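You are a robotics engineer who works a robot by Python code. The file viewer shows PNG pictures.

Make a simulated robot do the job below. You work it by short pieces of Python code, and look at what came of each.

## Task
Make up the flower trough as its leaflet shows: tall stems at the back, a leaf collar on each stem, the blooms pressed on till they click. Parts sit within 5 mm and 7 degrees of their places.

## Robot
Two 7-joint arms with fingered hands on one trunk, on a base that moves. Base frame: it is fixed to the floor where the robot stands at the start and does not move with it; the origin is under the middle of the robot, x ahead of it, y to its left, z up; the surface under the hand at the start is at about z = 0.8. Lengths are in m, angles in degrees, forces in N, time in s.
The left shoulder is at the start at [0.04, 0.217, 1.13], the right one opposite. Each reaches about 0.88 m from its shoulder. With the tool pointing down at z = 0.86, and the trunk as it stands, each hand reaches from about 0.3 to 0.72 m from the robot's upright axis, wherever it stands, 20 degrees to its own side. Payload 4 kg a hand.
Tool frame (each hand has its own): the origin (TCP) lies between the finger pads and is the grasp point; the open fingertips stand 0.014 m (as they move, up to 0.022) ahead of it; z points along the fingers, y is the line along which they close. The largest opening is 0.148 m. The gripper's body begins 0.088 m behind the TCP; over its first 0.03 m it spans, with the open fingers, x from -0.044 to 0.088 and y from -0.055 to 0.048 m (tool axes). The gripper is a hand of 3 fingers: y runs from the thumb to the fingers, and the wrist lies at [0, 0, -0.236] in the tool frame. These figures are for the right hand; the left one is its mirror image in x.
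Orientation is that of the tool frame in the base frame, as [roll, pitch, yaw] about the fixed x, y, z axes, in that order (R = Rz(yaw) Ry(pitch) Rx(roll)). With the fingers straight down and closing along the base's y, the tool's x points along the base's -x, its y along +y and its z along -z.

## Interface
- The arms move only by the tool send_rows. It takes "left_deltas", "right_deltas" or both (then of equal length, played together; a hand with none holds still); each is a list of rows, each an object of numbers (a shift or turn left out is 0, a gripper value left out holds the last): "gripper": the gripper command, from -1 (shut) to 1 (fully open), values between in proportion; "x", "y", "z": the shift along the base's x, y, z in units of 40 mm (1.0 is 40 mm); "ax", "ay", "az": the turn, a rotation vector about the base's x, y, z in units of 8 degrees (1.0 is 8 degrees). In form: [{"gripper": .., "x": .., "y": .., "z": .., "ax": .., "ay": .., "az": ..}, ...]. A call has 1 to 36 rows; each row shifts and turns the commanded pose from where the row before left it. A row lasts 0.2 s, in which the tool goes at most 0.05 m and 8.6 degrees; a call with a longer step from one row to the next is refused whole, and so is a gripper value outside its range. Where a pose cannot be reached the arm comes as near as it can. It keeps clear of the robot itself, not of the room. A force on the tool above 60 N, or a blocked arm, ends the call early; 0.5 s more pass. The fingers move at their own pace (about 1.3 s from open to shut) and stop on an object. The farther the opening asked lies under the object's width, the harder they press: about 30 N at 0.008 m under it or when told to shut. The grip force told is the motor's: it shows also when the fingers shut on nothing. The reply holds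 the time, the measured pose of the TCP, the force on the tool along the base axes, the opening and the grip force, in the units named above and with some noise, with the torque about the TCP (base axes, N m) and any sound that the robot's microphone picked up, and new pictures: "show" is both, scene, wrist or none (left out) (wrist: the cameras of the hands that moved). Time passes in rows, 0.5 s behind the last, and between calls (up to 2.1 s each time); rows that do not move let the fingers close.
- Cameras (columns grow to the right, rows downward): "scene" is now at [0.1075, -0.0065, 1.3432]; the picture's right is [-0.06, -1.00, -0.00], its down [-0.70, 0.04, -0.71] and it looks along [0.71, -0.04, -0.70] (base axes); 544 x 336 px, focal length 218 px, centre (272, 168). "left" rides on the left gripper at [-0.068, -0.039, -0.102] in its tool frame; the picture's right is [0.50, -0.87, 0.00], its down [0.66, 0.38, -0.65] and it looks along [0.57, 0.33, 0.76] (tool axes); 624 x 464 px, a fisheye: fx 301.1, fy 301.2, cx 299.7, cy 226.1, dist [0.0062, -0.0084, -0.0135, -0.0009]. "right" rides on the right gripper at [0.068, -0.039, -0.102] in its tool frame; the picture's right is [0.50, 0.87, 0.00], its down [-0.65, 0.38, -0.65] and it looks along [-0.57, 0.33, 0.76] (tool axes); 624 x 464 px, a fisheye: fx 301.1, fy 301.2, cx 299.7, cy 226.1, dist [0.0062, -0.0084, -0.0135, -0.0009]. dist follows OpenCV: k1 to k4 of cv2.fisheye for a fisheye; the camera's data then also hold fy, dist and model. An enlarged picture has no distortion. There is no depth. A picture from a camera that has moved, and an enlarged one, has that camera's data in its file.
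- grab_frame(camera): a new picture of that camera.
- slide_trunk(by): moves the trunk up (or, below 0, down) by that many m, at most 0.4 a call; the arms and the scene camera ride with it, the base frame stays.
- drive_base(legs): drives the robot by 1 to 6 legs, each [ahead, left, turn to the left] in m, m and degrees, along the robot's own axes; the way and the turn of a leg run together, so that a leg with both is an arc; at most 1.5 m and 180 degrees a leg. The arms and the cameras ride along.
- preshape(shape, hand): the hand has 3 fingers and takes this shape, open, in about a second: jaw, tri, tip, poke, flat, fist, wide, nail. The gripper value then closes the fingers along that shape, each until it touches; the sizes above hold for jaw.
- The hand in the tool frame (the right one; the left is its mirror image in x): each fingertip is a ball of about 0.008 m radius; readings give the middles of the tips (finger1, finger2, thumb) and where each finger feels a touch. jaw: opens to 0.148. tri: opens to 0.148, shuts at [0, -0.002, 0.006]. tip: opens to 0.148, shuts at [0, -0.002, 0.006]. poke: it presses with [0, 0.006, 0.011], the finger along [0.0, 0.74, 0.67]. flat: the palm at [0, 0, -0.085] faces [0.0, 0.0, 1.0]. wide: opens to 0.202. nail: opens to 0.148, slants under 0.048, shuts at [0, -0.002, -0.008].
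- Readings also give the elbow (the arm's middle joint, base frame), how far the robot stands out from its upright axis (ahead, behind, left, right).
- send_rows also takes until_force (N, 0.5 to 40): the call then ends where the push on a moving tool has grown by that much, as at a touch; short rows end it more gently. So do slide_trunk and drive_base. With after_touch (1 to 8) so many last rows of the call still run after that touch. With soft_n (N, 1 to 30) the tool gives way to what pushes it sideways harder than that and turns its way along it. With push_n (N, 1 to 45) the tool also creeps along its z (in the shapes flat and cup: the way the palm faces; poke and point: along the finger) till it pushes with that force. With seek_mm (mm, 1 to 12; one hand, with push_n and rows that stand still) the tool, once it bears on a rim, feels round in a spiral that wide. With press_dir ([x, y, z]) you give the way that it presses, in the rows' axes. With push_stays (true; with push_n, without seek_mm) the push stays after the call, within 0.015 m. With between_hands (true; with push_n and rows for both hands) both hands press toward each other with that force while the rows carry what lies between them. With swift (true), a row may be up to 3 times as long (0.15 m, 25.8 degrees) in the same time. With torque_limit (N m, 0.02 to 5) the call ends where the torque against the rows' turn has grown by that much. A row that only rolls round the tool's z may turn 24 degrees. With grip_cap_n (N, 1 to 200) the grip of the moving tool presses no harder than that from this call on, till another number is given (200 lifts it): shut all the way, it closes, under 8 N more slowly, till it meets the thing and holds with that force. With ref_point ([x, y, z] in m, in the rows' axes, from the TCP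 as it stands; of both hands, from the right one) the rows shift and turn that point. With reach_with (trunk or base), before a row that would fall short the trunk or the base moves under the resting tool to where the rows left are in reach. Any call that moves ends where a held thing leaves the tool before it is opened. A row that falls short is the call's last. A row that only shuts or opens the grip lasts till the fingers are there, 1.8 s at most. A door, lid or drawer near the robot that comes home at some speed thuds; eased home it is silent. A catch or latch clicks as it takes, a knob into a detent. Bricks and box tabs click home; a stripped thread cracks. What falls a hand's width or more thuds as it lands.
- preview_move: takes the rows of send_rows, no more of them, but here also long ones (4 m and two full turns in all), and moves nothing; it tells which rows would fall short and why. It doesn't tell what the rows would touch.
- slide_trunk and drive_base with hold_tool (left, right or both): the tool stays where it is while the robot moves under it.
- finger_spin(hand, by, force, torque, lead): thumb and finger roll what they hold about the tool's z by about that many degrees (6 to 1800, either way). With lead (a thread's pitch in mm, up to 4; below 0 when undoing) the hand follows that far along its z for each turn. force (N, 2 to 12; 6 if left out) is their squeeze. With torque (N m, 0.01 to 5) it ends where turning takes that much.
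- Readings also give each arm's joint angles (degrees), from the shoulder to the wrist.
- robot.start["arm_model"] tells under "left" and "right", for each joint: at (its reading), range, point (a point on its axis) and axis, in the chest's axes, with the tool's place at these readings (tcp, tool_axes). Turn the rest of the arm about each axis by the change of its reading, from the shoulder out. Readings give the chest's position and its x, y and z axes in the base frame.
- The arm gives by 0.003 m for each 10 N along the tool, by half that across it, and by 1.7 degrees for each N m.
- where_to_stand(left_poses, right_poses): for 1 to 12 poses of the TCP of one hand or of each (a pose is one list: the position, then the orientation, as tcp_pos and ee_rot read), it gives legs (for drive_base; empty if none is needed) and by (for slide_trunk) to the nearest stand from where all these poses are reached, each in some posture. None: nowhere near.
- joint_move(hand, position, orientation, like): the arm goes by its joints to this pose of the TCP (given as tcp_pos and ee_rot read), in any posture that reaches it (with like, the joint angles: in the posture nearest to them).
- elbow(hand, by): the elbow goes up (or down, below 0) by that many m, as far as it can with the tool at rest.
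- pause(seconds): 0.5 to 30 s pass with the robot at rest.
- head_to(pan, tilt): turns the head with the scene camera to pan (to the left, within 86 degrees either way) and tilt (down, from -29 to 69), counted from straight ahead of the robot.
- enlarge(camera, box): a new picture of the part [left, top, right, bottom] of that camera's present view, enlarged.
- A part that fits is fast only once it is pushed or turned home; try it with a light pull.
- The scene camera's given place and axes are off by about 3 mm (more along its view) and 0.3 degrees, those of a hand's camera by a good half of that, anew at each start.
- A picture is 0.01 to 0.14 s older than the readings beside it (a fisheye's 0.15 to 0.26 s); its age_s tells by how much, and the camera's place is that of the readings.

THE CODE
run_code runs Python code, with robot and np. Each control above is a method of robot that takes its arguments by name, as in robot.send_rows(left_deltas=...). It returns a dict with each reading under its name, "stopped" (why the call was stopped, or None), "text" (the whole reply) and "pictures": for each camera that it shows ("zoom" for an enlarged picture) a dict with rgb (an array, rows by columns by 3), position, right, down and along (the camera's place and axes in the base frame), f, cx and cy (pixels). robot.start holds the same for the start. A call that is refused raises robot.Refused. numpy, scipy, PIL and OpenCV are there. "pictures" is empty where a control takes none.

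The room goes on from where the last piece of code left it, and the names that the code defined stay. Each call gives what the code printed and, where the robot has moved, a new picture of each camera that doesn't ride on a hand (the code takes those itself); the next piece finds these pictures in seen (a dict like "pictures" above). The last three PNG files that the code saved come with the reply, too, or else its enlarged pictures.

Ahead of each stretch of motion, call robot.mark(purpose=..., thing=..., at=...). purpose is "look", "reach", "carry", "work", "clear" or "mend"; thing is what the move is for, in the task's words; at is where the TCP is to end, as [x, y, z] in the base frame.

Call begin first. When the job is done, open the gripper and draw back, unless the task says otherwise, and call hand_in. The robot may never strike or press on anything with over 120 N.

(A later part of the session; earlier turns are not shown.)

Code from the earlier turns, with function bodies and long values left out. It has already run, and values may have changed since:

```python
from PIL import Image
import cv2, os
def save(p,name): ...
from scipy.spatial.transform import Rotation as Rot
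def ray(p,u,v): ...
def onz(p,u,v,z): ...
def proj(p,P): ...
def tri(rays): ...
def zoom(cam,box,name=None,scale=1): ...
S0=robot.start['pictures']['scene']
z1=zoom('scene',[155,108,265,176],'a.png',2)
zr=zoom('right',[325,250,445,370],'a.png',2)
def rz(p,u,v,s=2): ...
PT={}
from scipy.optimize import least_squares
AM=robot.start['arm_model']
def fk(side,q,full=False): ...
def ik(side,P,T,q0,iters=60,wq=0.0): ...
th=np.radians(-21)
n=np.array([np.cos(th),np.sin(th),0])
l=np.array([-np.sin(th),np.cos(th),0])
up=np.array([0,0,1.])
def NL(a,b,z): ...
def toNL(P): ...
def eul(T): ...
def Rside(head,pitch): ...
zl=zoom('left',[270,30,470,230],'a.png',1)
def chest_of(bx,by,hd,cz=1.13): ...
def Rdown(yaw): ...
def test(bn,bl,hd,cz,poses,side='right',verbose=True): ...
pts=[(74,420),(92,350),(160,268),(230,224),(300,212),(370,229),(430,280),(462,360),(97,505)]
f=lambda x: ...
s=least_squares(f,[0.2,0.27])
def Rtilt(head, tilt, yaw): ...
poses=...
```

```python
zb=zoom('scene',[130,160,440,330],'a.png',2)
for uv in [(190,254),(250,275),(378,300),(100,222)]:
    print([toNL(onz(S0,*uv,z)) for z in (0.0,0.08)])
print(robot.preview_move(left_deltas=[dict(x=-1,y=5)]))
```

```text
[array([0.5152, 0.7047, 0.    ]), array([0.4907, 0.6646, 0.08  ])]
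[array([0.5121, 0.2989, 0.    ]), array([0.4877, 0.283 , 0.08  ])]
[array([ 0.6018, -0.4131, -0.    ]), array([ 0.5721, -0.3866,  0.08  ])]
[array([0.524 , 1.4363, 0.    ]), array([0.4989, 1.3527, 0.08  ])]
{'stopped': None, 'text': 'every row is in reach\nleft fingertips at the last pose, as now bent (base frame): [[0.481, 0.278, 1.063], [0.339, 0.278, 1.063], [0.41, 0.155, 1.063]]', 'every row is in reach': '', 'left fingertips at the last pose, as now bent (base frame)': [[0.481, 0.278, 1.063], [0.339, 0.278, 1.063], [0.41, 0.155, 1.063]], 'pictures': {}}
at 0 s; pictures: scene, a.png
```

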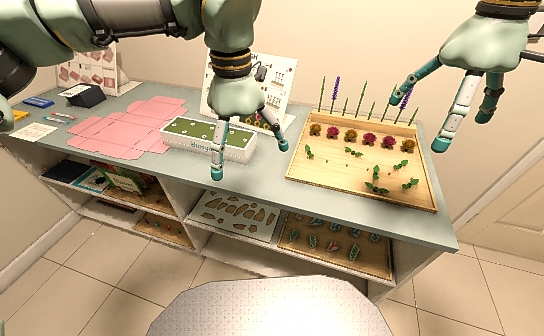

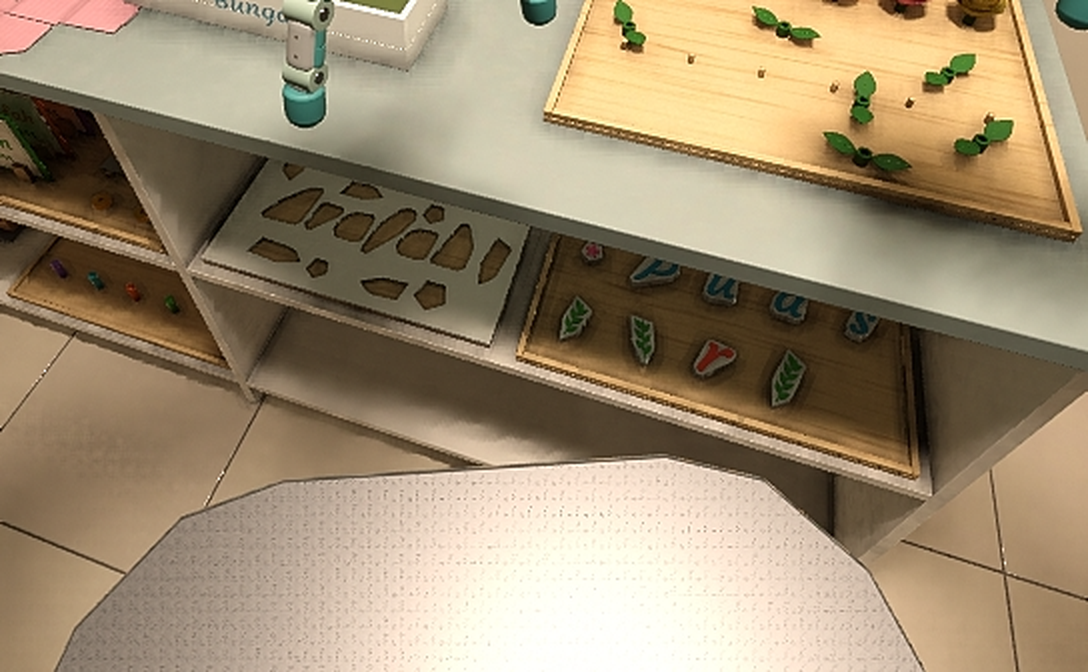

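```python
b=NL(0.167,0.22,0); print(b)
a=np.radians(15); d=Rot.from_euler('z',-7.5,degrees=True).apply(b)*(a/2)/np.sin(a/2)
print(d)
robot.mark(purpose='reach',thing='tall stems',at=[0.72,-0.05,1.24])
r=robot.slide_trunk(by=0.10)
r=robot.drive_base(legs=[[float(d[0]),float(d[1]),15.0]])
print(r['text'])
ST=r
```

```text
[0.2347 0.1455 0.    ]
[0.2525 0.114  0.    ]
t: 4.9
left_tcp_pos: [0.6594, 0.3028, 1.1684]
left_ee_rot: [179.8, -0.1, -164.5]
left_ft_force: [-0.4, -0.1, 0.4]
left_moment: [0.01, 0.04, 0.0]
left_width: 0.1479
left_grip_force: 0.0
left_shape: jaw
left_fingertips: [[-0.0709, 0.0412, 0.0054], [0.0708, 0.0408, 0.0058], [-0.0001, -0.0818, 0.0062]]
left_joint angles: [115.5, 18.2, -92.8, 96.7, -102.6, 113.0, -48.7]
left_elbow: [0.5044, 0.5369, 1.3816]
right_tcp_pos: [0.7217, -0.0425, 1.2418]
right_ee_rot: [179.9, -0.1, -164.5]
right_ft_force: [-0.5, -0.4, -0.9]
right_moment: [0.04, -0.03, 0.02]
right_width: 0.1479
right_grip_force: 0.0
right_shape: jaw
right_fingertips: [[0.0709, 0.0405, 0.0061], [-0.0706, 0.0415, 0.0062], [0.0, -0.0821, 0.0054]]
right_joint angles: [122.1, 54.1, -87.5, 101.4, -125.7, 149.4, 81.8]
right_elbow: [0.5997, -0.2656, 1.3586]
trunk travel left (down, up): [-0.4, 0.105]
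robot x, y, heading: [0.2355, 0.1478, 15.6]
stands out: [0.545, 0.276, 0.359, 0.566]
chest position: [0.2402, 0.1473, 1.229]
chest axes: [[0.9638, 0.2667, -0.0039], [-0.2667, 0.9638, 0.0014], [0.0041, -0.0003, 1.0]]
head pan, tilt: [-3.4, 44.3]
at 5 s; pictures: scene
```

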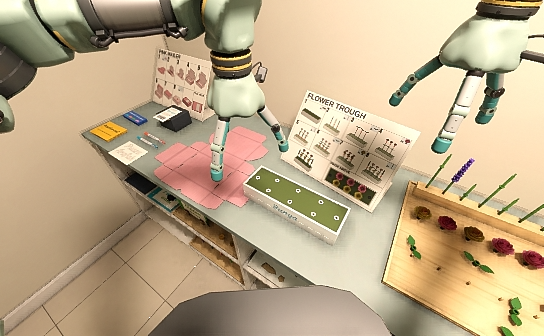

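```python
S1=seen['scene']
za=zoom('scene',[275,85,425,215],'a.png',2)
# mosaic at 6x, rectified
def mosaic(box,cam='scene',w=90,h=55):
    tiles=[]
    for y in range(box[1],box[3],h-6):
        for x in range(box[0],box[2],w-6):
            tiles.append(zoom(cam,[x,y,x+w,y+h]))
    return tiles
tiles=mosaic([276,86,420,212])
def render_plane(tiles,O,ex,ey,W,H):
    uu,vv=np.meshgrid(np.arange(W),np.arange(H))
    P=O+uu[...,None]*ex+vv[...,None]*ey
    acc=np.zeros((H,W,3));ws=np.zeros((H,W))
    for p in tiles:
        Q=P-p['position']; zc=Q@p['along']
        u=(p['cx']+p['f']*(Q@p['right'])/zc).astype(np.float32); v=(p['cy']+p['f']*(Q@p['down'])/zc).astype(np.float32)
        h,w=p['rgb'].shape[:2]
        wt=np.clip(np.minimum(np.minimum(u,w-1-u),np.minimum(v,h-1-v)),0,10)
        acc+=cv2.remap(np.asarray(p['rgb']).astype(np.float32),u,v,cv2.INTER_CUBIC)*wt[...,None]; ws+=wt
    return np.clip(acc/np.maximum(ws,1e-6)[...,None],0,255).astype(np.uint8)
A=onz(S1,281,160,0.8);B=onz(S1,372,213,0.8);print(toNL(A),toNL(B))
ex=(B-A)/np.linalg.norm(B-A)
def f(x):
    e=np.cos(x[0])*up+np.sin(x[0])*np.cross(up,ex)
    return np.r_[proj(S1,A+e*x[1])-[307,91],proj(S1,B+e*x[1])-[419,130]]
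s=least_squares(f,[0.3,0.25]);print(np.degrees(s.x[0]),s.x[1],s.fun)
e=np.cos(s.x[0])*up+np.sin(s.x[0])*np.cross(up,ex)
print(toNL(A+e*s.x[1]),toNL(B+e*s.x[1]))
sc=np.linalg.norm(B-A)/1500
im=render_plane(tiles,A+e*s.x[1],ex*sc,-e*sc,1500,int(s.x[1]/sc))
Image.fromarray(im).save('b.png')
```

```text
[0.8692 0.6329 0.8   ] [0.808  0.2246 0.8   ]
28.70309849318741 0.3026842011572669 [-0.0905 -0.4403  1.9323  1.4951]
[1.013  0.6113 1.0655] [0.9517 0.203  1.0655]
at 5 s; pictures: a.png, b.png
```

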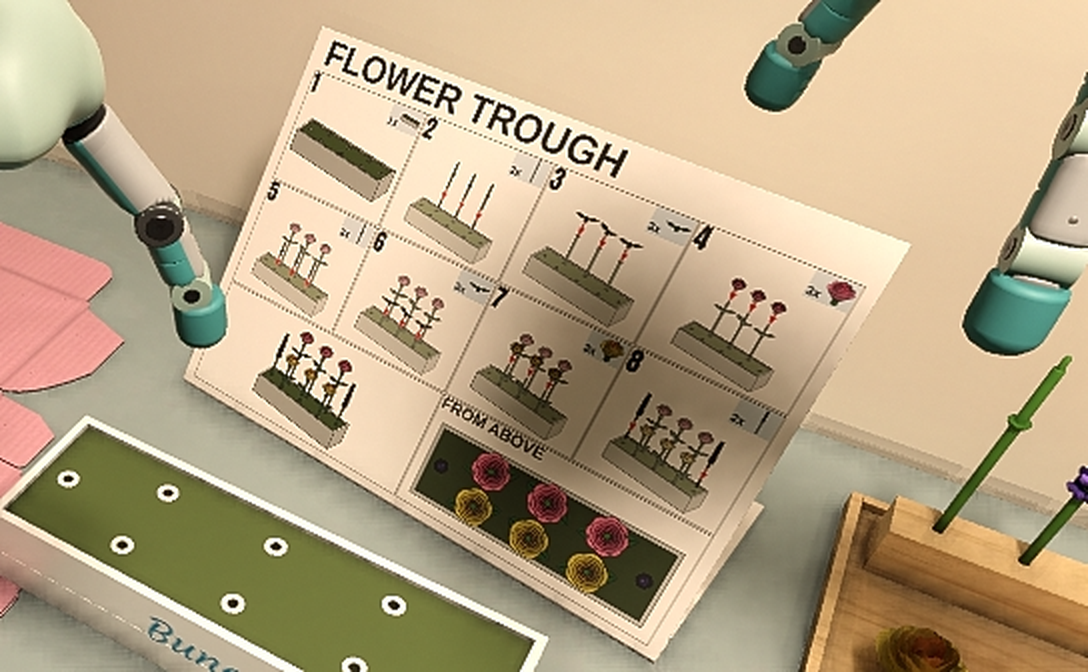

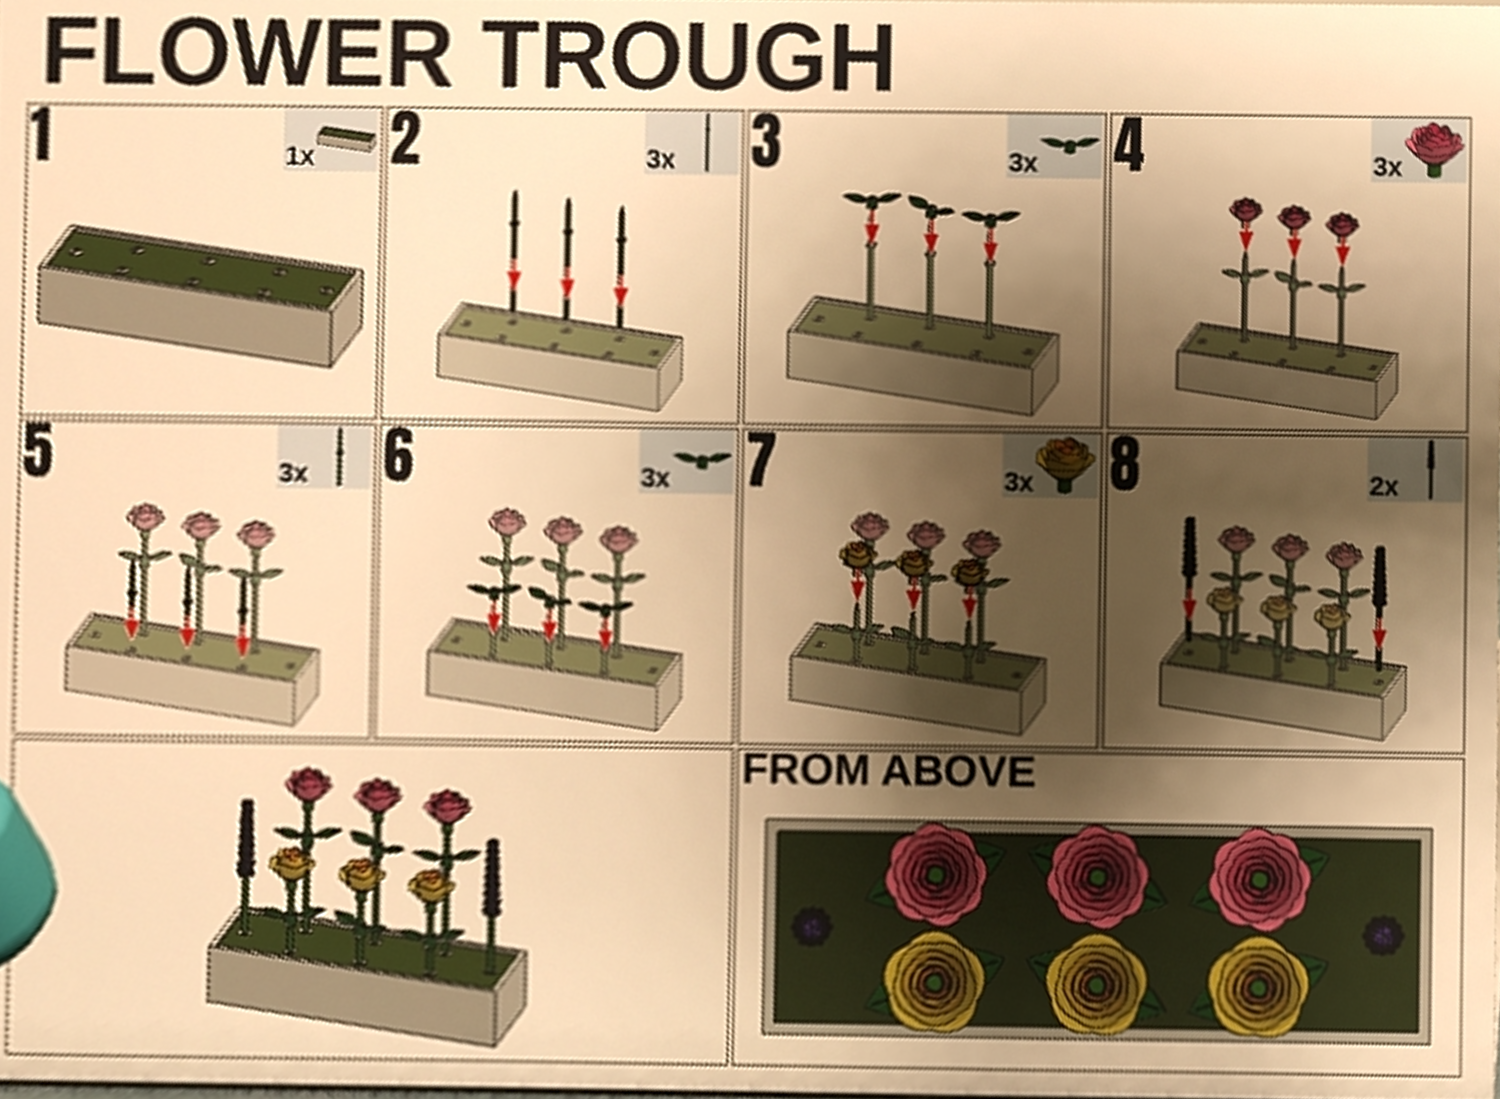

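```python
zA=zoom('scene',[240,160,355,235])
robot.mark(purpose='look',thing='trough and parts tray',at=[0.72,-0.04,1.24])
r=robot.head_to(pan=-34,tilt=46)
S2=r['pictures']['scene']; print({k:v for k,v in S2.items() if k!='rgb'})
rs=[robot.grab_frame(camera='right') for i in range(6)]
print(rs[0]['text'])
for q in rs: print(q.get('t'),q.get('right_tcp_pos'),q.get('right_ee_rot'),q['pictures']['right']['position'],q['pictures']['right']['along'])
save(rs[-1]['pictures']['right'],'c.png')
```

```text
{'position': array([0.3375, 0.1277, 1.4411]), 'right': array([-0.3168, -0.9485,  0.0014]), 'down': array([-0.6845,  0.2276, -0.6926]), 'along': array([ 0.6566, -0.2204, -0.7213]), 'f': 217.7, 'cx': 272.0, 'cy': 168.0, 'age_s': 0.05}
taken
None None None [ 0.6689 -0.0988  1.3443] [ 0.4576  0.4661 -0.7571]
None None None [ 0.6689 -0.0988  1.3443] [ 0.4576  0.4661 -0.7571]
None None None [ 0.6689 -0.0988  1.3443] [ 0.4576  0.4661 -0.7571]
None None None [ 0.6689 -0.0988  1.3443] [ 0.4576  0.4661 -0.7571]
None None None [ 0.6689 -0.0988  1.3443] [ 0.4576  0.4661 -0.7571]
None None None [ 0.6689 -0.0988  1.3443] [ 0.4576  0.4661 -0.7571]
at 6 s; pictures: scene, c.png
```

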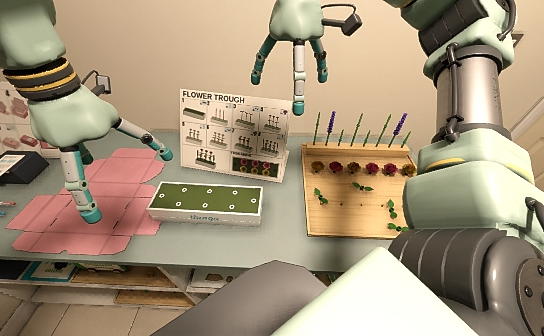

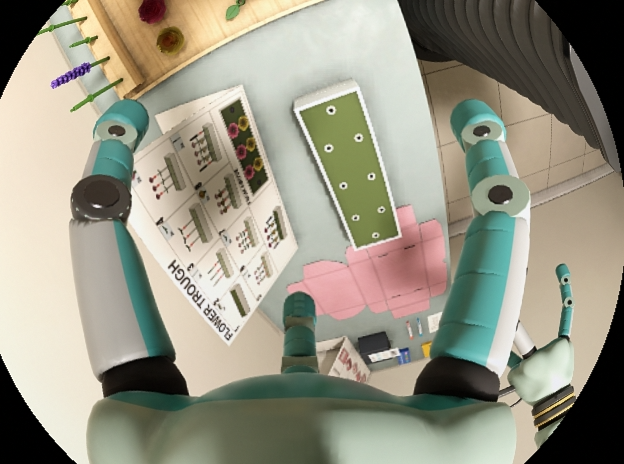

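```python
def zoomat(cam,P,half=26,base=None,name=None,scale=1,hv=None):
    if base is None: base=robot.grab_frame(camera=cam)['pictures'][cam]
    u,v=proj(base,P); H,W=base['rgb'].shape[:2]; hv=hv or half
    u=np.clip(u,half,W-half); v=np.clip(v,hv,H-hv)
    p=zoom(cam,[round(u-half),round(v-hv),round(u+half),round(v+hv)],name,scale); p['cam']=cam
    return p
def find_hole(p,P,dbg=False):
    # centre of the white ring round a hole, near the projection of P
    u,v=proj(p,P); dist=(np.array(P)-p['position'])@p['along']; R=int(p['f']*0.018/dist)+4
    im=np.asarray(p['rgb']).astype(np.float32); H,W=im.shape[:2]
    x0,y0=max(int(u)-R,0),max(int(v)-R,0); sub=im[y0:int(v)+R,x0:int(u)+R]
    if sub.size==0 or min(sub.shape[:2])<8: return None
    k=4; g=cv2.resize(sub[...,2],None,fx=k,fy=k,interpolation=cv2.INTER_CUBIC)
    t=(np.percentile(g,99)+np.median(g))/2
    cs,hi=cv2.findContours((g>t).astype(np.uint8),cv2.RETR_CCOMP,cv2.CHAIN_APPROX_NONE)
    best=None
    for c,h in zip(cs,hi[0]):
        if h[3]!=-1 or len(c)<30: continue
        (cx,cy),(a,b),ang=cv2.fitEllipse(c); size=max(a,b)/k*dist/p['f']
        fill=cv2.contourArea(c)/(np.pi*a*b/4+1e-9)
        if not(0.011<size<0.026) or abs(fill-1)>0.04: continue
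        q=np.array([(cx+.5)/k-.5+x0,(cy+.5)/k-.5+y0]); dd=np.hypot(*(q-[u,v]))
        if best is None or dd<best[0]: best=(dd,q,size)
    if best is None: return None
    if dbg: print(best)
    return best[1]
HN=['hL','hB1','hB2','hB3','hR','hF1','hF2','hF3']
PT['hF3']=PT['hF2']+(PT['hF2']-PT['hF1'])
zB=zoom('scene',[145,170,235,225]); zC=zoom('scene',[185,172,275,227],'a.png',2)
zr2=zoom('right',[275,75,425,255],'b.png',1.5)
Lf=robot.grab_frame(camera='left')['pictures']['left']; save(Lf,'c.png')
views={'s0':[z1],'r0':[zr],'s1':[zA],'s2':[zB,zC],'r2':[zr2]}
OB={}
for vn,ps in views.items():
    for h in HN:
        for p in ps:
            q=find_hole(p,PT[h])
            if q is not None: OB[(vn,h)]=(p,q); break
for h in HN:
    print(h,[(vn,(onz(OB[(vn,h)][0],*OB[(vn,h)][1],0.864)[:2]*1000).round(1)) for vn in views if (vn,h) in OB])
    print('   ',tri([ray(OB[(vn,h)][0],*OB[(vn,h)][1]) for vn in ['s2','r2','s1'] if (vn,h) in OB]))
```

```text
hL [('s0', array([860.2, 335.2])), ('r0', array([860., 336.])), ('s1', array([858.4, 333.7])), ('s2', array([858.3, 333.7])), ('r2', array([859., 335.]))]
    (array([0.8583, 0.3338, 0.8646]), [0.00037707367525511524, 0.000679666417402479, 0.00030487679324544805])
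hB1 [('s0', array([861.2, 263.6])), ('r0', array([861. , 264.1])), ('s1', array([859.7, 262.5])), ('s2', array([859.6, 262.3])), ('r2', array([860.4, 263.4]))]
    (array([0.8598, 0.2626, 0.8643]), [0.00039119023723250347, 0.0006230233619581578, 0.00024477568342570375])
hB2 [('s0', array([828.2, 184. ])), ('r0', array([828.3, 183.9])), ('s1', array([827.5, 183.2])), ('s2', array([827.2, 182.9])), ('r2', array([828.1, 183.7]))]
    (array([0.8277, 0.1832, 0.864 ]), [0.000438708661145196, 0.0005512796814367034, 0.0001255170711665583])
hB3 [('s0', array([795.5, 104.5])), ('r0', array([795.7, 104. ])), ('s1', array([795.2, 104. ])), ('s2', array([794.9, 103.7])), ('r2', array([795.9, 104.3]))]
    (array([0.7956, 0.104 , 0.8636]), [0.00045055113518180004, 0.0004982457911362764, 6.234485223221736e-05])
hR [('s0', array([744.6,  54.4])), ('r0', array([744.8,  53.5])), ('s1', array([744.6,  54. ])), ('s2', array([744.3,  53.7])), ('r2', array([745.3,  54.2]))]
    (array([0.745 , 0.0539, 0.8635]), [0.0004503517942312602, 0.0004943123726083587, 4.645034104032152e-05])
hF1 [('s0', array([809. , 284.6])), ('r0', array([808.6, 284.9])), ('s1', array([807.5, 283.4])), ('s2', array([807.5, 283.2])), ('r2', array([808.1, 284.4]))]
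    (array([0.8075, 0.2834, 0.8644]), [0.00039982183691259556, 0.0006385469360395273, 0.00025944628485655087])
hF2 [('s0', array([776.2, 204.8])), ('r0', array([776. , 204.7])), ('s1', array([775.4, 204. ])), ('s2', array([775.2, 203.8])), ('r2', array([775.9, 204.8]))]
    (array([0.7754, 0.2041, 0.8642]), [0.0004381563184234769, 0.0006179266723984072, 0.0001877485950928612])
hF3 [('r0', array([743.5, 124.8])), ('s1', array([743.2, 124.8])), ('s2', array([743. , 124.5])), ('r2', array([743.8, 125.3]))]
    (array([0.7434, 0.1248, 0.8639]), [0.00047647981697568494, 0.0005746073480657835, 0.0001176089597956641])
at 6 s; pictures: a.png, b.png, c.png
```

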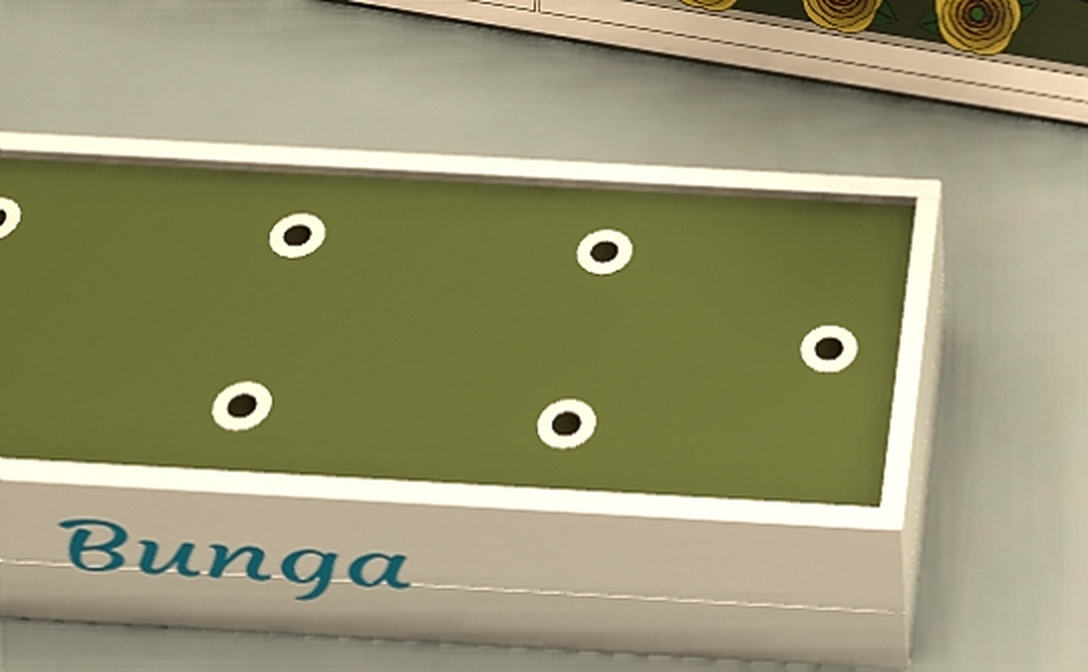

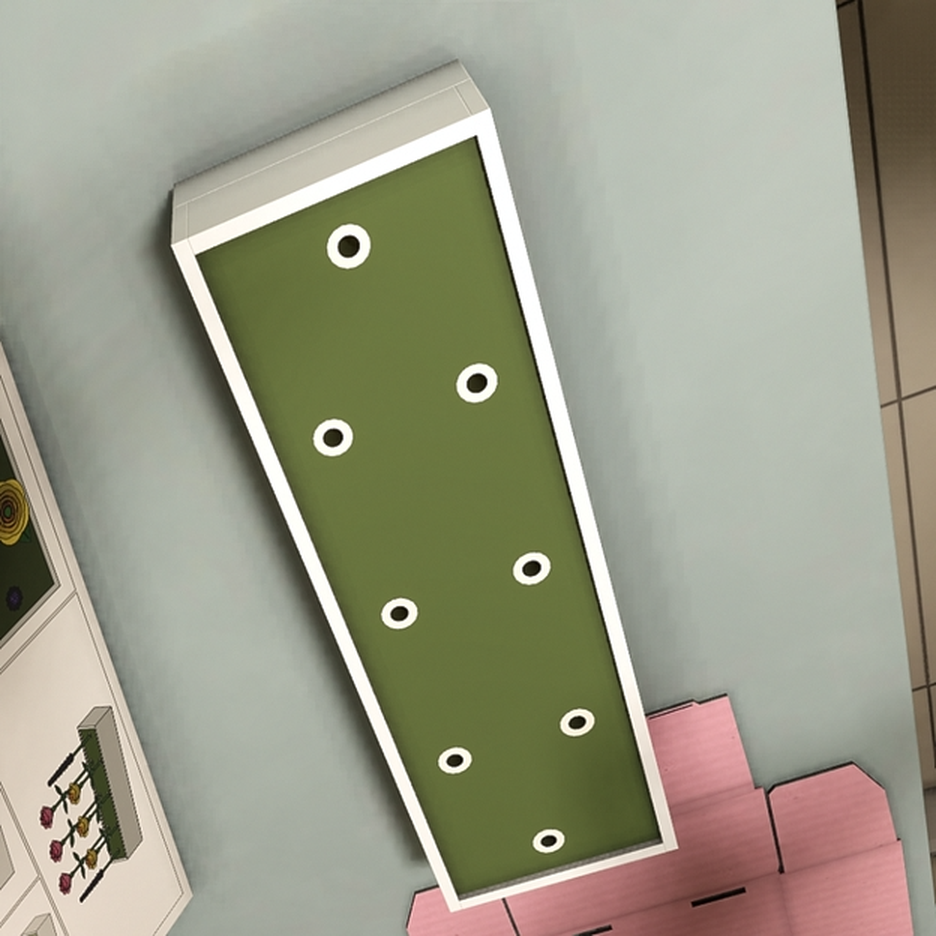

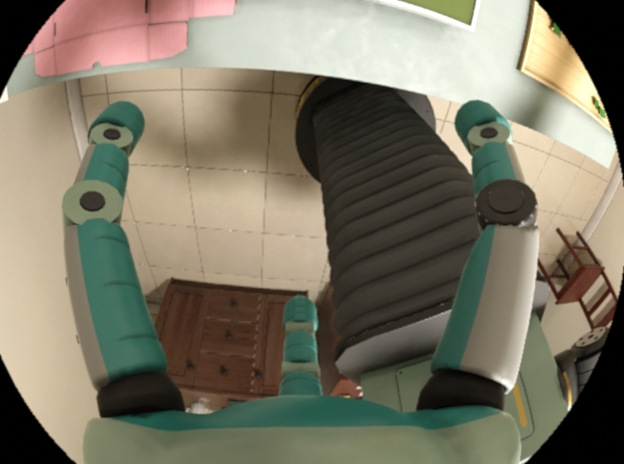

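```python
zs1=zoom('scene',[300,100,390,156],'a.png',2)
zs2=zoom('scene',[345,100,435,156],'b.png',2)
zr3=zoom('right',[30,0,160,130],'c.png',2)
```

```text
at 6 s; pictures: a.png, b.png, c.png
```

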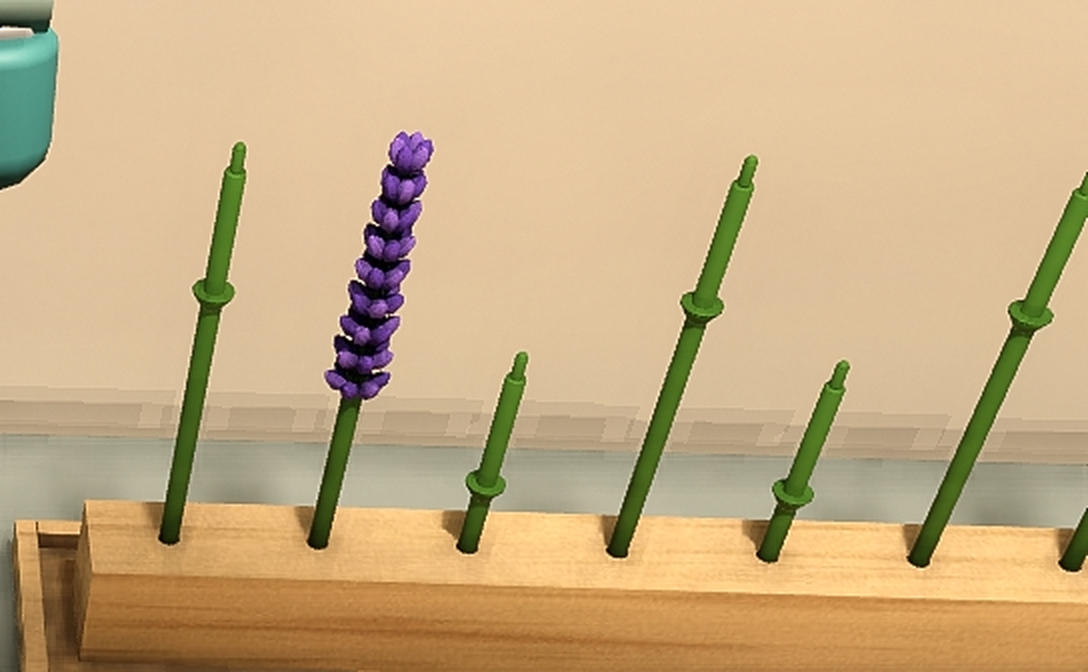

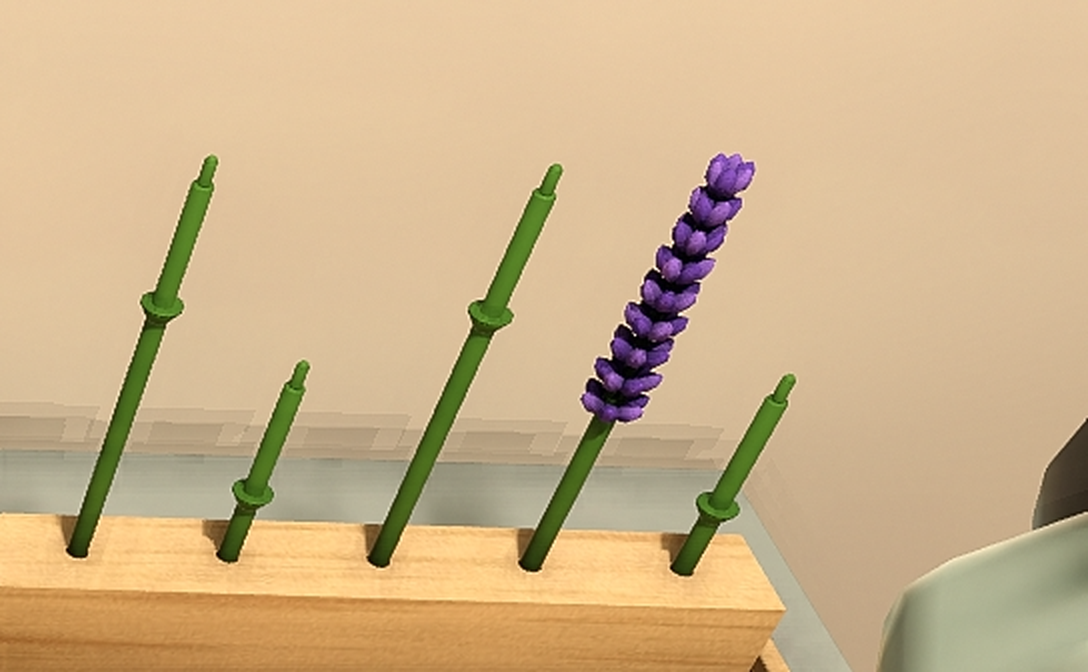

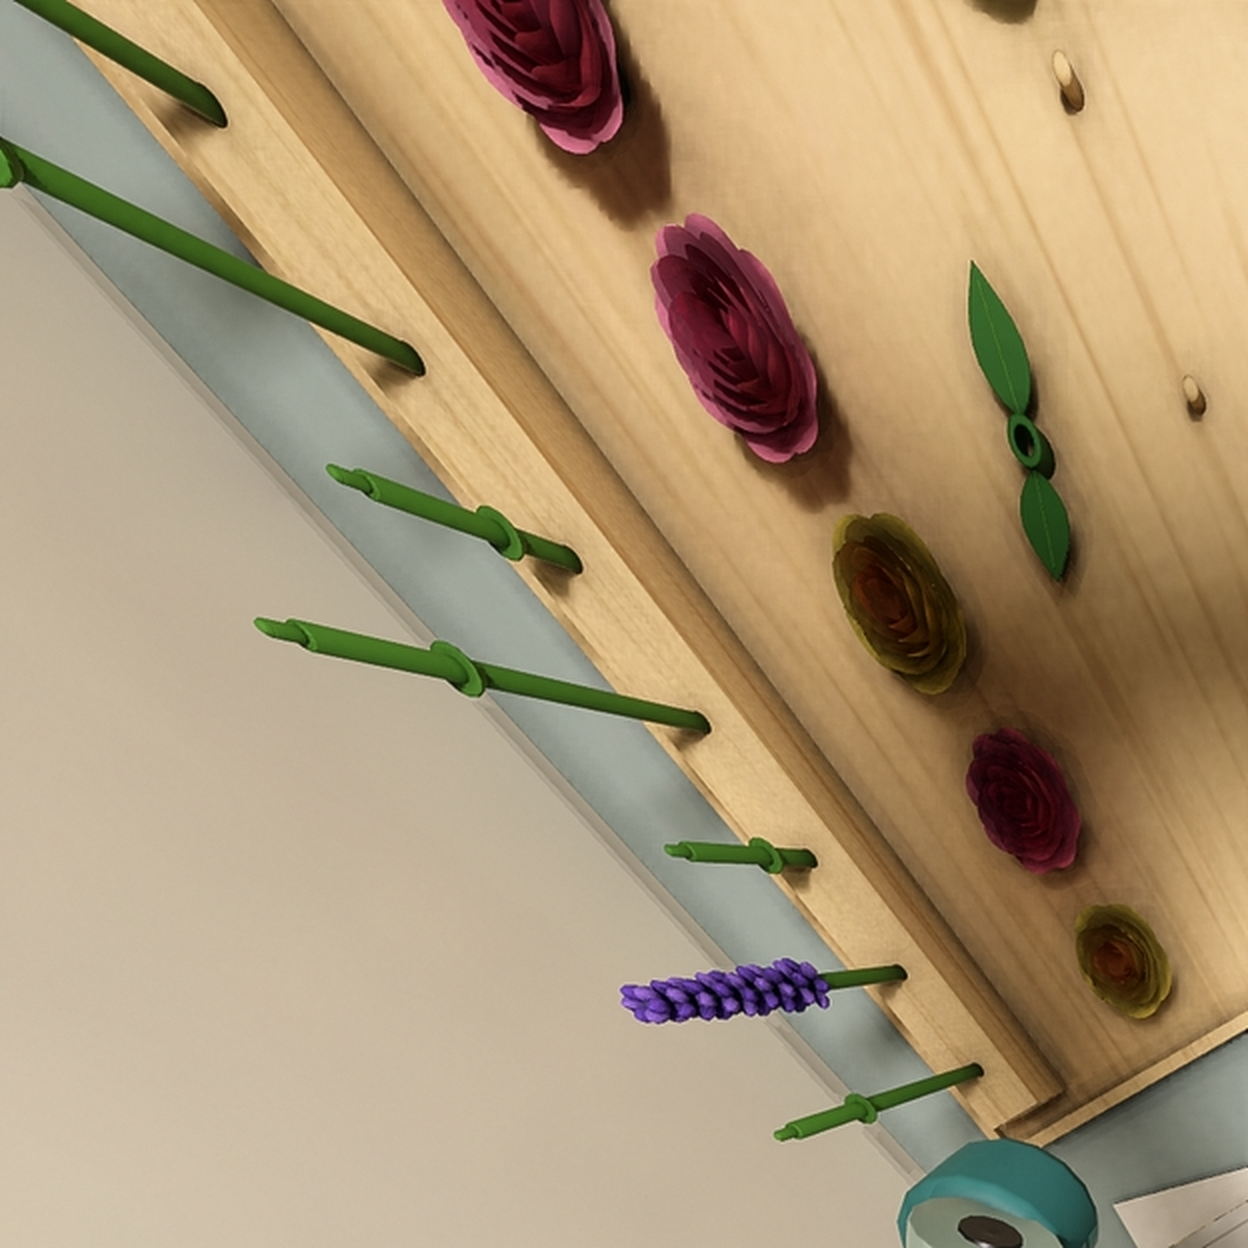

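```python
D={'s1f':[(zs1,169,538),(zr3,976,1071)],'s1b':[(zs1,213,291),(zr3,860,1109)],'s1t':[(zs1,239,147),(zr3,780,1135)],
's2f':[(zs1,318,542),(zr3,899,973)],'s2t':[(zs1,411,148),(zr3,634,1003)],'s2b':[(zs1,355,385),(zr3,812,985)],
's3f':[(zs1,467,547),(zr3,809,858)],'s3b':[(zs1,485,483),(zr3,764,856)],'s3t':[(zs1,521,357),(zr3,670,849)],
's4f':[(zs1,617,551),(zr3,702,722)],'s4b':[(zs1,702,305),(zr3,457,669)],'s4t':[(zs1,751,160),(zr3,262,625)],
's5f':[(zs1,768,555),(zr3,572,560)],'s5b':[(zs1,793,492),(zr3,499,533)],'s5t':[(zs1,843,366),(zr3,334,472)],
's6f':[(zs2,378,560),(zr3,413,359)],'s7f':[(zs2,531,565),(zr3,214,109)]}
for k,v in D.items():
    P,e=tri([rz(*x) for x in v]); PT[k]=P; print(k,toNL(P),np.round(e,4))
def onn(p,u,v,nn):
    o,d=rz(p,u,v); return o+d*(nn-o@n)/(d@n)
for k,uv in dict(s6b=(490,316),s6t=(556,169),s7t=(731,170),s8b=(718,507),s8t=(789,379),s8f=(682,569)).items():
    PT[k]=onn(zs2,*uv,0.989);print(k,toNL(PT[k]))
```

```text
s1f [0.9884 0.0937 0.8424] [0.0001 0.0001]
s1b [0.9877 0.0938 0.9472] [0.0003 0.0003]
s1t [0.9846 0.0942 1.0024] [0.0005 0.0005]
s2f [0.9866 0.0415 0.844 ] [0.0002 0.0002]
s2t [0.9924 0.039  0.9989] [0.001 0.001]
s2b [0.9855 0.042  0.913 ] [0. 0.]
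s3f [ 0.9848 -0.0104  0.8453] [0.0005 0.0005]
s3b [ 0.987  -0.0111  0.8722] [0.0007 0.0007]
s3t [ 0.9839 -0.0101  0.9274] [0.0009 0.0009]
s4f [ 0.9827 -0.0617  0.8473] [0.0006 0.0006]
s4b [ 0.9847 -0.0627  0.9492] [0.0007 0.0007]
s4t [ 0.9834 -0.0622  1.0036] [0.001 0.001]
s5f [ 0.983  -0.1138  0.8473] [0.0005 0.0005]
s5b [ 0.9842 -0.1146  0.8746] [0.0008 0.0008]
s5t [ 0.9835 -0.1143  0.928 ] [0.0009 0.0009]
s6f [ 0.9819 -0.1651  0.8482] [0.0007 0.0007]
s7f [ 0.9822 -0.2175  0.8475] [0.0003 0.0003]
s6b [ 0.989  -0.1689  0.9452]
s6t [ 0.989  -0.1687  0.9996]
s7t [ 0.989  -0.2212  1.0008]
s8b [ 0.989  -0.274   0.8698]
s8t [ 0.989  -0.2735  0.9237]
s8f [ 0.989  -0.2736  0.8419]
at 6 s; pictures: none, as the robot has not moved
```

```python
from scipy.ndimage import gaussian_filter1d
def RR(h,p,ro): return Rside(h,p)@Rot.from_euler('z',ro,degrees=True).as_matrix()
def hpr(T,ref):
    f=lambda x:np.r_[np.degrees(Rot.from_matrix(T@RR(*x).T).as_rotvec()),1e-3*(x-np.array(ref))]
    return least_squares(f,np.array(ref,float)).x
def gv(w): return float(np.clip(2*w/0.148-1,-1,1))
def pose(side,r=None):
    r=r or ST
    return np.array(r[side+'_tcp_pos'],float),Rot.from_euler('xyz',r[side+'_ee_rot'],degrees=True).as_matrix()
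def make_path(keys,vmax=0.035,wmax=7.5,blend=0.03,N=None,ease=3):
    # keys: rows of [x,y,z,h,p,roll(,width)]; returns dense poses at row times
    K=np.array(keys,float)
    seg=[max(np.linalg.norm(b[:3]-a[:3]),np.linalg.norm(b[3:6]-a[3:6])/wmax*vmax*0.8,1e-5) for a,b in zip(K,K[1:])]
    s=np.r_[0,np.cumsum(seg)]; M=600; u=np.linspace(0,s[-1],M)
    X=np.c_[[np.interp(u,s,K[:,j]) for j in range(K.shape[1])]].T
    if len(K)>2 and blend>0:
        sg=blend/2/(s[-1]/M); pad=min(int(4*sg)+1,M-1)
        Xp=np.vstack([2*X[0]-X[pad:0:-1],X,2*X[-1]-X[-2:-pad-2:-1]])
        X=gaussian_filter1d(Xp,sg,axis=0,mode='nearest')[pad:pad+M]; X[0]=K[0];X[-1]=K[-1]
    Rs=Rot.from_matrix([RR(*x[3:6]) for x in X])
    c=np.r_[0,np.cumsum(np.maximum(np.maximum(np.linalg.norm(np.diff(X[:,:3],axis=0),axis=1)/vmax,np.degrees((Rs[1:]*Rs[:-1].inv()).magnitude())/wmax),1e-9))]
    if N is None:
        N=1
        while np.minimum(1,np.minimum(np.arange(1,N+1),np.arange(N,0,-1))/(ease+0.0)).sum()<c[-1]: N+=1
    w=np.minimum(1,np.minimum(np.arange(1,N+1),np.arange(N,0,-1))/(ease+0.0)); t=np.r_[0,np.cumsum(w)]/w.sum()*c[-1]
    return np.c_[[np.interp(t,c,X[:,j]) for j in range(X.shape[1])]].T
def rows_of(X,P0=None,T0=None):
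    rows=[]; P=X[0,:3] if P0 is None else P0; T=RR(*X[0,3:6]) if T0 is None else T0
    for x in X[1:]:
        T2=RR(*x[3:6]); d=(x[:3]-P)/0.04; w=np.degrees(Rot.from_matrix(T2@T.T).as_rotvec())/8
        row=dict(x=float(d[0]),y=float(d[1]),z=float(d[2]),ax=float(w[0]),ay=float(w[1]),az=float(w[2]))
        if len(x)>6: row['gripper']=gv(x[6])
        rows.append(row); P=x[:3];T=T2
    return rows
def sim(side,X,q=None,every=4):
    q=np.array(ST[side+'_joint angles'],float) if q is None else q
    C=np.array(ST['chest position']); Rb=np.array(ST['chest axes']).T
    for i,x in enumerate(X):
        q,e=ik(side,Rb.T@(x[:3]-C),Rb.T@RR(*x[3:6]),q)
        if i%every==0 or i==len(X)-1 or e>2e-3:
            pts=fk(side,q,True)[2]; print(i,toNL(x[:3]).round(3),np.round(q),round(e,4),'el',toNL(Rb@pts[3]+C).round(2),'wr',toNL(Rb@pts[5]+C).round(2))
    return q
ST=r if 'right_tcp_pos' in r else ST
Pr,Tr=pose('right'); Pl,Tl=pose('left')
a0=hpr(Tr,[-15,90,150]); print(a0)
keysR=[[*Pr,*a0,0.148],[*NL(0.80,0.07,1.04),-15,22,25,0.06],[*NL(0.925,0.088,0.925),-15,5,0,0.044]]
XR=make_path(keysR,blend=0.08); print(len(XR)); qq=sim('right',XR)
# left: camera pose
Ct=np.c_[[0.5,-0.866,0],[0.655,0.378,-0.654],[0.567,0.327,0.756]]
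cp=NL(0.44,0.84,1.05); al=NL(0.68,0.47,0.94)-cp; al/=np.linalg.norm(al)
dn=up-al*(up@al); dn/=np.linalg.norm(dn); Cw=np.c_[np.cross(dn,al),dn,al]
TL=Rot.from_matrix(Cw@Ct.T).as_matrix(); PL=cp-TL@np.array([-0.068,-0.039,-0.102])
aL=hpr(TL,[-78,55,-30]); a0L=hpr(Tl,[-78,90,90]); print(toNL(PL),aL,a0L)
XL=make_path([[*Pl,*a0L],[*PL,*aL]],N=len(XR)-1); sim('left',XL)
pv=robot.preview_move(left_deltas=rows_of(XL,Pl,Tl),right_deltas=rows_of(XR,Pr,Tr)); print(pv['text'])
```

```text
[-25.8472  90.1411 138.6529]
27
0 [0.689 0.221 1.242] [ 122.   54.  -88.  100. -126.  149.   81.] 0.0001 el [ 0.66 -0.03  1.36] wr [0.69 0.22 1.48]
4 [0.706 0.198 1.211] [ 122.   59.  -90.  112. -129.  141.   69.] 0.0 el [ 0.65 -0.06  1.34] wr [0.66 0.2  1.44]
8 [0.729 0.167 1.169] [ 122.   67.  -96.  126. -138.  130.   53.] 0.0 el [ 0.64 -0.1   1.32] wr [0.63 0.17 1.38]
12 [0.752 0.136 1.128] [ 121.   76. -106.  138. -154.  121.   36.] 0.0 el [ 0.62 -0.15  1.28] wr [0.61 0.13 1.31]
14 [0.763 0.12  1.107] [ 131.   79. -123.  141. -161.  112.   29.] 0.0069 el [ 0.6  -0.16  1.28] wr [0.6  0.11 1.28]
15 [0.769 0.112 1.096] [ 147.   79. -144.  141. -161.  104.   28.] 0.0142 el [ 0.59 -0.17  1.29] wr [0.61 0.1  1.26]
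16 [0.775 0.104 1.086] [ 148.   84. -144.  141. -161.  103.   18.] 0.0281 el [ 0.58 -0.19  1.26] wr [0.61 0.09 1.26]
17 [0.781 0.096 1.075] [ 150.   90. -144.  141. -161.  101.    6.] 0.0434 el [ 0.57 -0.2   1.23] wr [0.61 0.07 1.25]
18 [0.787 0.089 1.064] [ 153.   97. -144.  141. -161.   99.   -7.] 0.0588 el [ 0.55 -0.22  1.19] wr [0.61 0.05 1.24]
19 [0.795 0.082 1.052] [ 148.  100. -144.  141. -161.   89.  -12.] 0.0757 el [ 0.54 -0.22  1.18] wr [0.61 0.05 1.22]
20 [0.807 0.077 1.037] [ 147.  107. -144.  141. -161.   81.  -22.] 0.0924 el [ 0.52 -0.23  1.14] wr [0.61 0.03 1.2 ]
21 [0.826 0.075 1.017] [ 163.  144. -144.  127. -161.   59.  -68.] 0.062 el [ 0.41 -0.15  0.95] wr [ 0.63 -0.03  1.08]
22 [0.851 0.078 0.994] [ 164.  144. -144.  123. -161.   58.  -75.] 0.0617 el [ 0.42 -0.15  0.95] wr [ 0.64 -0.03  1.07]
23 [0.875 0.081 0.971] [ 166.  144. -144.  119. -161.   57.  -82.] 0.0734 el [ 0.43 -0.14  0.95] wr [ 0.66 -0.04  1.07]
24 [0.9   0.084 0.948] [ 167.  144. -144.  116. -161.   56.  -89.] 0.0926 el [ 0.43 -0.14  0.95] wr [ 0.67 -0.05  1.06]
25 [0.917 0.087 0.933] [ 167.  144. -144.  114. -161.   54.  -92.] 0.108 el [ 0.43 -0.14  0.95] wr [ 0.67 -0.05  1.06]
26 [0.925 0.088 0.925] [ 167.  144. -144.  113. -161.   53.  -94.] 0.1163 el [ 0.43 -0.14  0.95] wr [ 0.68 -0.05  1.05]
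[0.507  0.7371 1.0117] [-78.0376  54.8744 -29.9972] [-51.228   90.2232 113.2722]
0 [0.509 0.52  1.168] [ 115.   18.  -93.   95. -103.  113.  -50.] 0.0001 el [0.28 0.68 1.38] wr [0.51 0.52 1.4 ]
4 [0.509 0.548 1.148] [ 111.   24.  -92.   98. -105.  109.  -35.] 0.0 el [0.26 0.71 1.35] wr [0.49 0.56 1.38]
8 [0.508 0.584 1.122] [ 105.   31.  -89.  100. -108.  104.  -18.] 0.0 el [0.23 0.74 1.32] wr [0.48 0.61 1.35]
12 [0.508 0.621 1.095] [  98.   37.  -85.   99. -108.  100.   -4.] 0.0 el [0.2  0.76 1.28] wr [0.46 0.67 1.32]
16 [0.508 0.657 1.069] [  92.   41.  -82.   94. -106.   96.    7.] 0.0 el [0.18 0.77 1.24] wr [0.45 0.72 1.29]
20 [0.507 0.693 1.044] [  86.   44.  -79.   86. -102.   94.   16.] 0.0 el [0.16 0.77 1.22] wr [0.44 0.78 1.25]
24 [0.507 0.728 1.018] [ 82.  43. -77.  74. -96.  95.  21.] 0.0 el [0.16 0.77 1.19] wr [0.43 0.84 1.21]
26 [0.507 0.737 1.012] [ 81.  43. -77.  70. -95.  96.  22.] 0.0001 el [0.17 0.77 1.19] wr [0.43 0.85 1.2 ]
right hand would fall short: row 15, 16, 17, 18, 19, 20, 21, 22, 23, 24, 25, 26 (row 15: joint 3, 4, 5 at its end (1 is at the shoulder); short by 0.006 m and 3.0 degrees; another posture of the arm reaches the last pose; with reach_with the robot looks for a place from which the rows are in reach)
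left fingertips at the last pose, as now bent (base frame): [[0.659, 0.521, 0.984], [0.75, 0.438, 1.055], [0.798, 0.551, 0.984]]
right fingertips at the last pose, as now bent (base frame): [[0.895, -0.292, 0.997], [0.883, -0.289, 0.855], [0.92, -0.172, 0.926]]
at 6 s; pictures: scene
```

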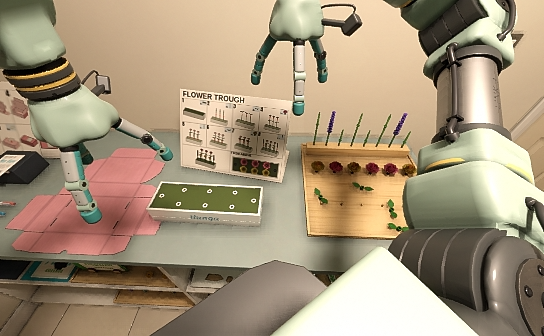

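```python
def chestRC():
    return np.array(ST['chest position']),np.array(ST['chest axes']).T
def sols(P,T,sw,side='right'):
    # all joint solutions with the elbow swivel sw (0 = elbow down, 90 = elbow out to the right)
    C,Rb=chestRC(); Pc=Rb.T@(P-C); Tc=Rb.T@T
    S=np.array(AM[side]['point'][1]); W=Pc-0.2357*Tc[:,2]; d=np.linalg.norm(W-S); a,b=0.3665,0.2794
    if d>a+b-0.002: return []
    u=(W-S)/d; x=(a*a-b*b+d*d)/(2*d); h=np.sqrt(max(a*a-x*x,0))
    dn=-up+u*u[2]; dn/=np.linalg.norm(dn); out=np.cross(dn,u)
    E=S+u*x+h*(np.cos(np.radians(sw))*dn+np.sin(np.radians(sw))*out)
    def f1(q):
        pts=fk(side,np.r_[q,0,0,0],True)[2]; return np.r_[pts[3]-E,pts[5]-W]
    lo,hi=np.array(AM[side]['range']).T
    res=[]
    for q0 in ([40,30,-40,80],[100,60,-100,80],[-20,90,0,80]):
        s=least_squares(f1,q0,bounds=([-90,-89,-200,0],[200,89.9 if q0[1]<80 else 170,200,170]))
        if s.cost<2e-5 and not any(np.abs(s.x-r_).max()<3 for r_ in res): res.append(s.x)
    o=[]
    for q4 in res:
        ws=[]
        for w0 in ([0,60,0],[0,-60,0],[150,60,150],[150,-60,150]):
            s=least_squares(lambda w:Rot.from_matrix(Tc@fk(side,np.r_[q4,w])[1].T).as_rotvec(),w0)
            w=(s.x+180)%360-180
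            if s.cost<1e-6 and not any(np.abs(w-x_).max()<3 for x_ in ws): ws.append(w)
        for w in sorted(ws,key=lambda w:-w[1]):
            q=np.r_[q4,w]; o.append((q,bool(((q>lo+2)&(q<hi-2)).all()),toNL(Rb@E+C)))
    return o
def show(name,P,a,sws=(20,50,80)):
    for sw in sws:
        o=sols(P,RR(*a),sw)
        if not o: print(name,'out of reach'); return
        print('%-6s'%name,sw,' | '.join(str(np.round(q).astype(int))+('' if ok else 'X') for q,ok,E in o),o[0][2].round(2))
show('now',Pr,a0,(60,90,120))
show('s1',NL(.988,.094,.92),(-15,5,0))
show('s8',NL(.988,-.27,.91),(-40,15,0))
show('hB1s',NL(.709,.555,.96),(25,5,0))
show('hB3s',NL(.706,.383,.96),(35,5,0))
show('hRs',NL(.677,.318,.96),(40,5,0))
show('c2',NL(.789,-.069,.81),(-21,70,150))
show('b5',NL(.87,-.192,.84),(-21,70,150))
show('hB1d',NL(.709,.555,1.03),(-21,70,150))
show('hF3d',NL(.65,.383,.92),(-21,70,150))
```

```text
now out of reach
s1     20 [ 10  22  21  86 164  24 -69]X | [ 10  22  21  86  -5 -23 123] [0.48 0.   0.91]
s1     50 [  7  39  -2  86 134  35 -22] | [  7  39  -2  86 -28 -35 176]X [ 0.52 -0.08  0.95]
s1     80 [ 15  56 -32  86 126  52   2] | [  15   56  -32   86  -27  -52 -150] [ 0.57 -0.12  1.03]
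s8     20 [   6   38   50   64 -168   27  -97]X | [  6  38  50  64  25 -27  96] [ 0.51 -0.1   0.96]
s8     50 [ -6  49  32  64 171  24 -48]X | [ -6  49  32  64   3 -24 144] [ 0.5  -0.16  1.  ]
s8     80 [-15  61  13  64 151  28  -2] | [ -15   61   13   64  -15  -28 -168] [ 0.51 -0.2   1.06]
hB1s   20 [ 20   7 -33 102 139  46 -60] | [ 20   7 -33 102 -17 -46 144] [0.46 0.13 0.89]
hB1s   50 [ 34  21 -59 102 128  63 -34] | [ 34  21 -59 102 -18 -63 179]X [0.56 0.11 0.95]
hB1s   80 [ 56  27 -90 102 126  80 -16] | [  56   27  -90  102   -9  -80 -150] [0.64 0.13 1.04]
hB3s   20 [  -3   15   -2  123 -158   40 -114] | [ -3  15  -2 123  43 -40  86] [0.39 0.   0.88]
hB3s   50 [  3  37 -24 123 164  32 -56]X | [  3  37 -24 123   0 -32 140] [ 0.49 -0.07  0.93]
hB3s   80 [ 24  54 -59 123 128  47 -12] | [  24   54  -59  123  -28  -47 -167] [ 0.58 -0.09  1.02]
hRs    20 [ -12   11   14  128 -133   50 -142] | [-12  11  14 128  73 -50  65] [ 0.34 -0.02  0.87]
hRs    50 [ -14   34   -4  128 -152   24  -97] | [-14  34  -4 128  40 -24  96] [ 0.42 -0.12  0.93]
hRs    80 [ -4  57 -31 128 133  27 -12] | [  -4   57  -31  128  -33  -27 -179]X [ 0.51 -0.16  1.01]
c2     20 [  1  26  44 103 157 126  16] | [   1   26   44  103   66 -126  -75] [ 0.46 -0.06  0.91]
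c2     50 [ -14   43   31  103 -176  107   49]X | [ -14   43   31  103   72 -107  -63] [ 0.45 -0.16  0.97]
c2     80 [ -28   61   20  103 -154   83   78] | [-28  61  20 103  73 -83 -54] [ 0.48 -0.22  1.07]
b5     20 [  9  43  49  72 169 112   9]X | [   9   43   49   72   63 -112  -98] [ 0.53 -0.11  0.99]
b5     50 [  -7   55   35   72 -161   96   32] | [ -7  55  35  72  77 -96 -90] [ 0.51 -0.18  1.03]
b5     80 [ -22   68   23   72 -134   75   52] | [-22  68  23  72  88 -75 -87] [ 0.51 -0.22  1.1 ]
hB1d out of reach
hF3d out of reach
at 6 s; pictures: none, as the robot has not moved
```

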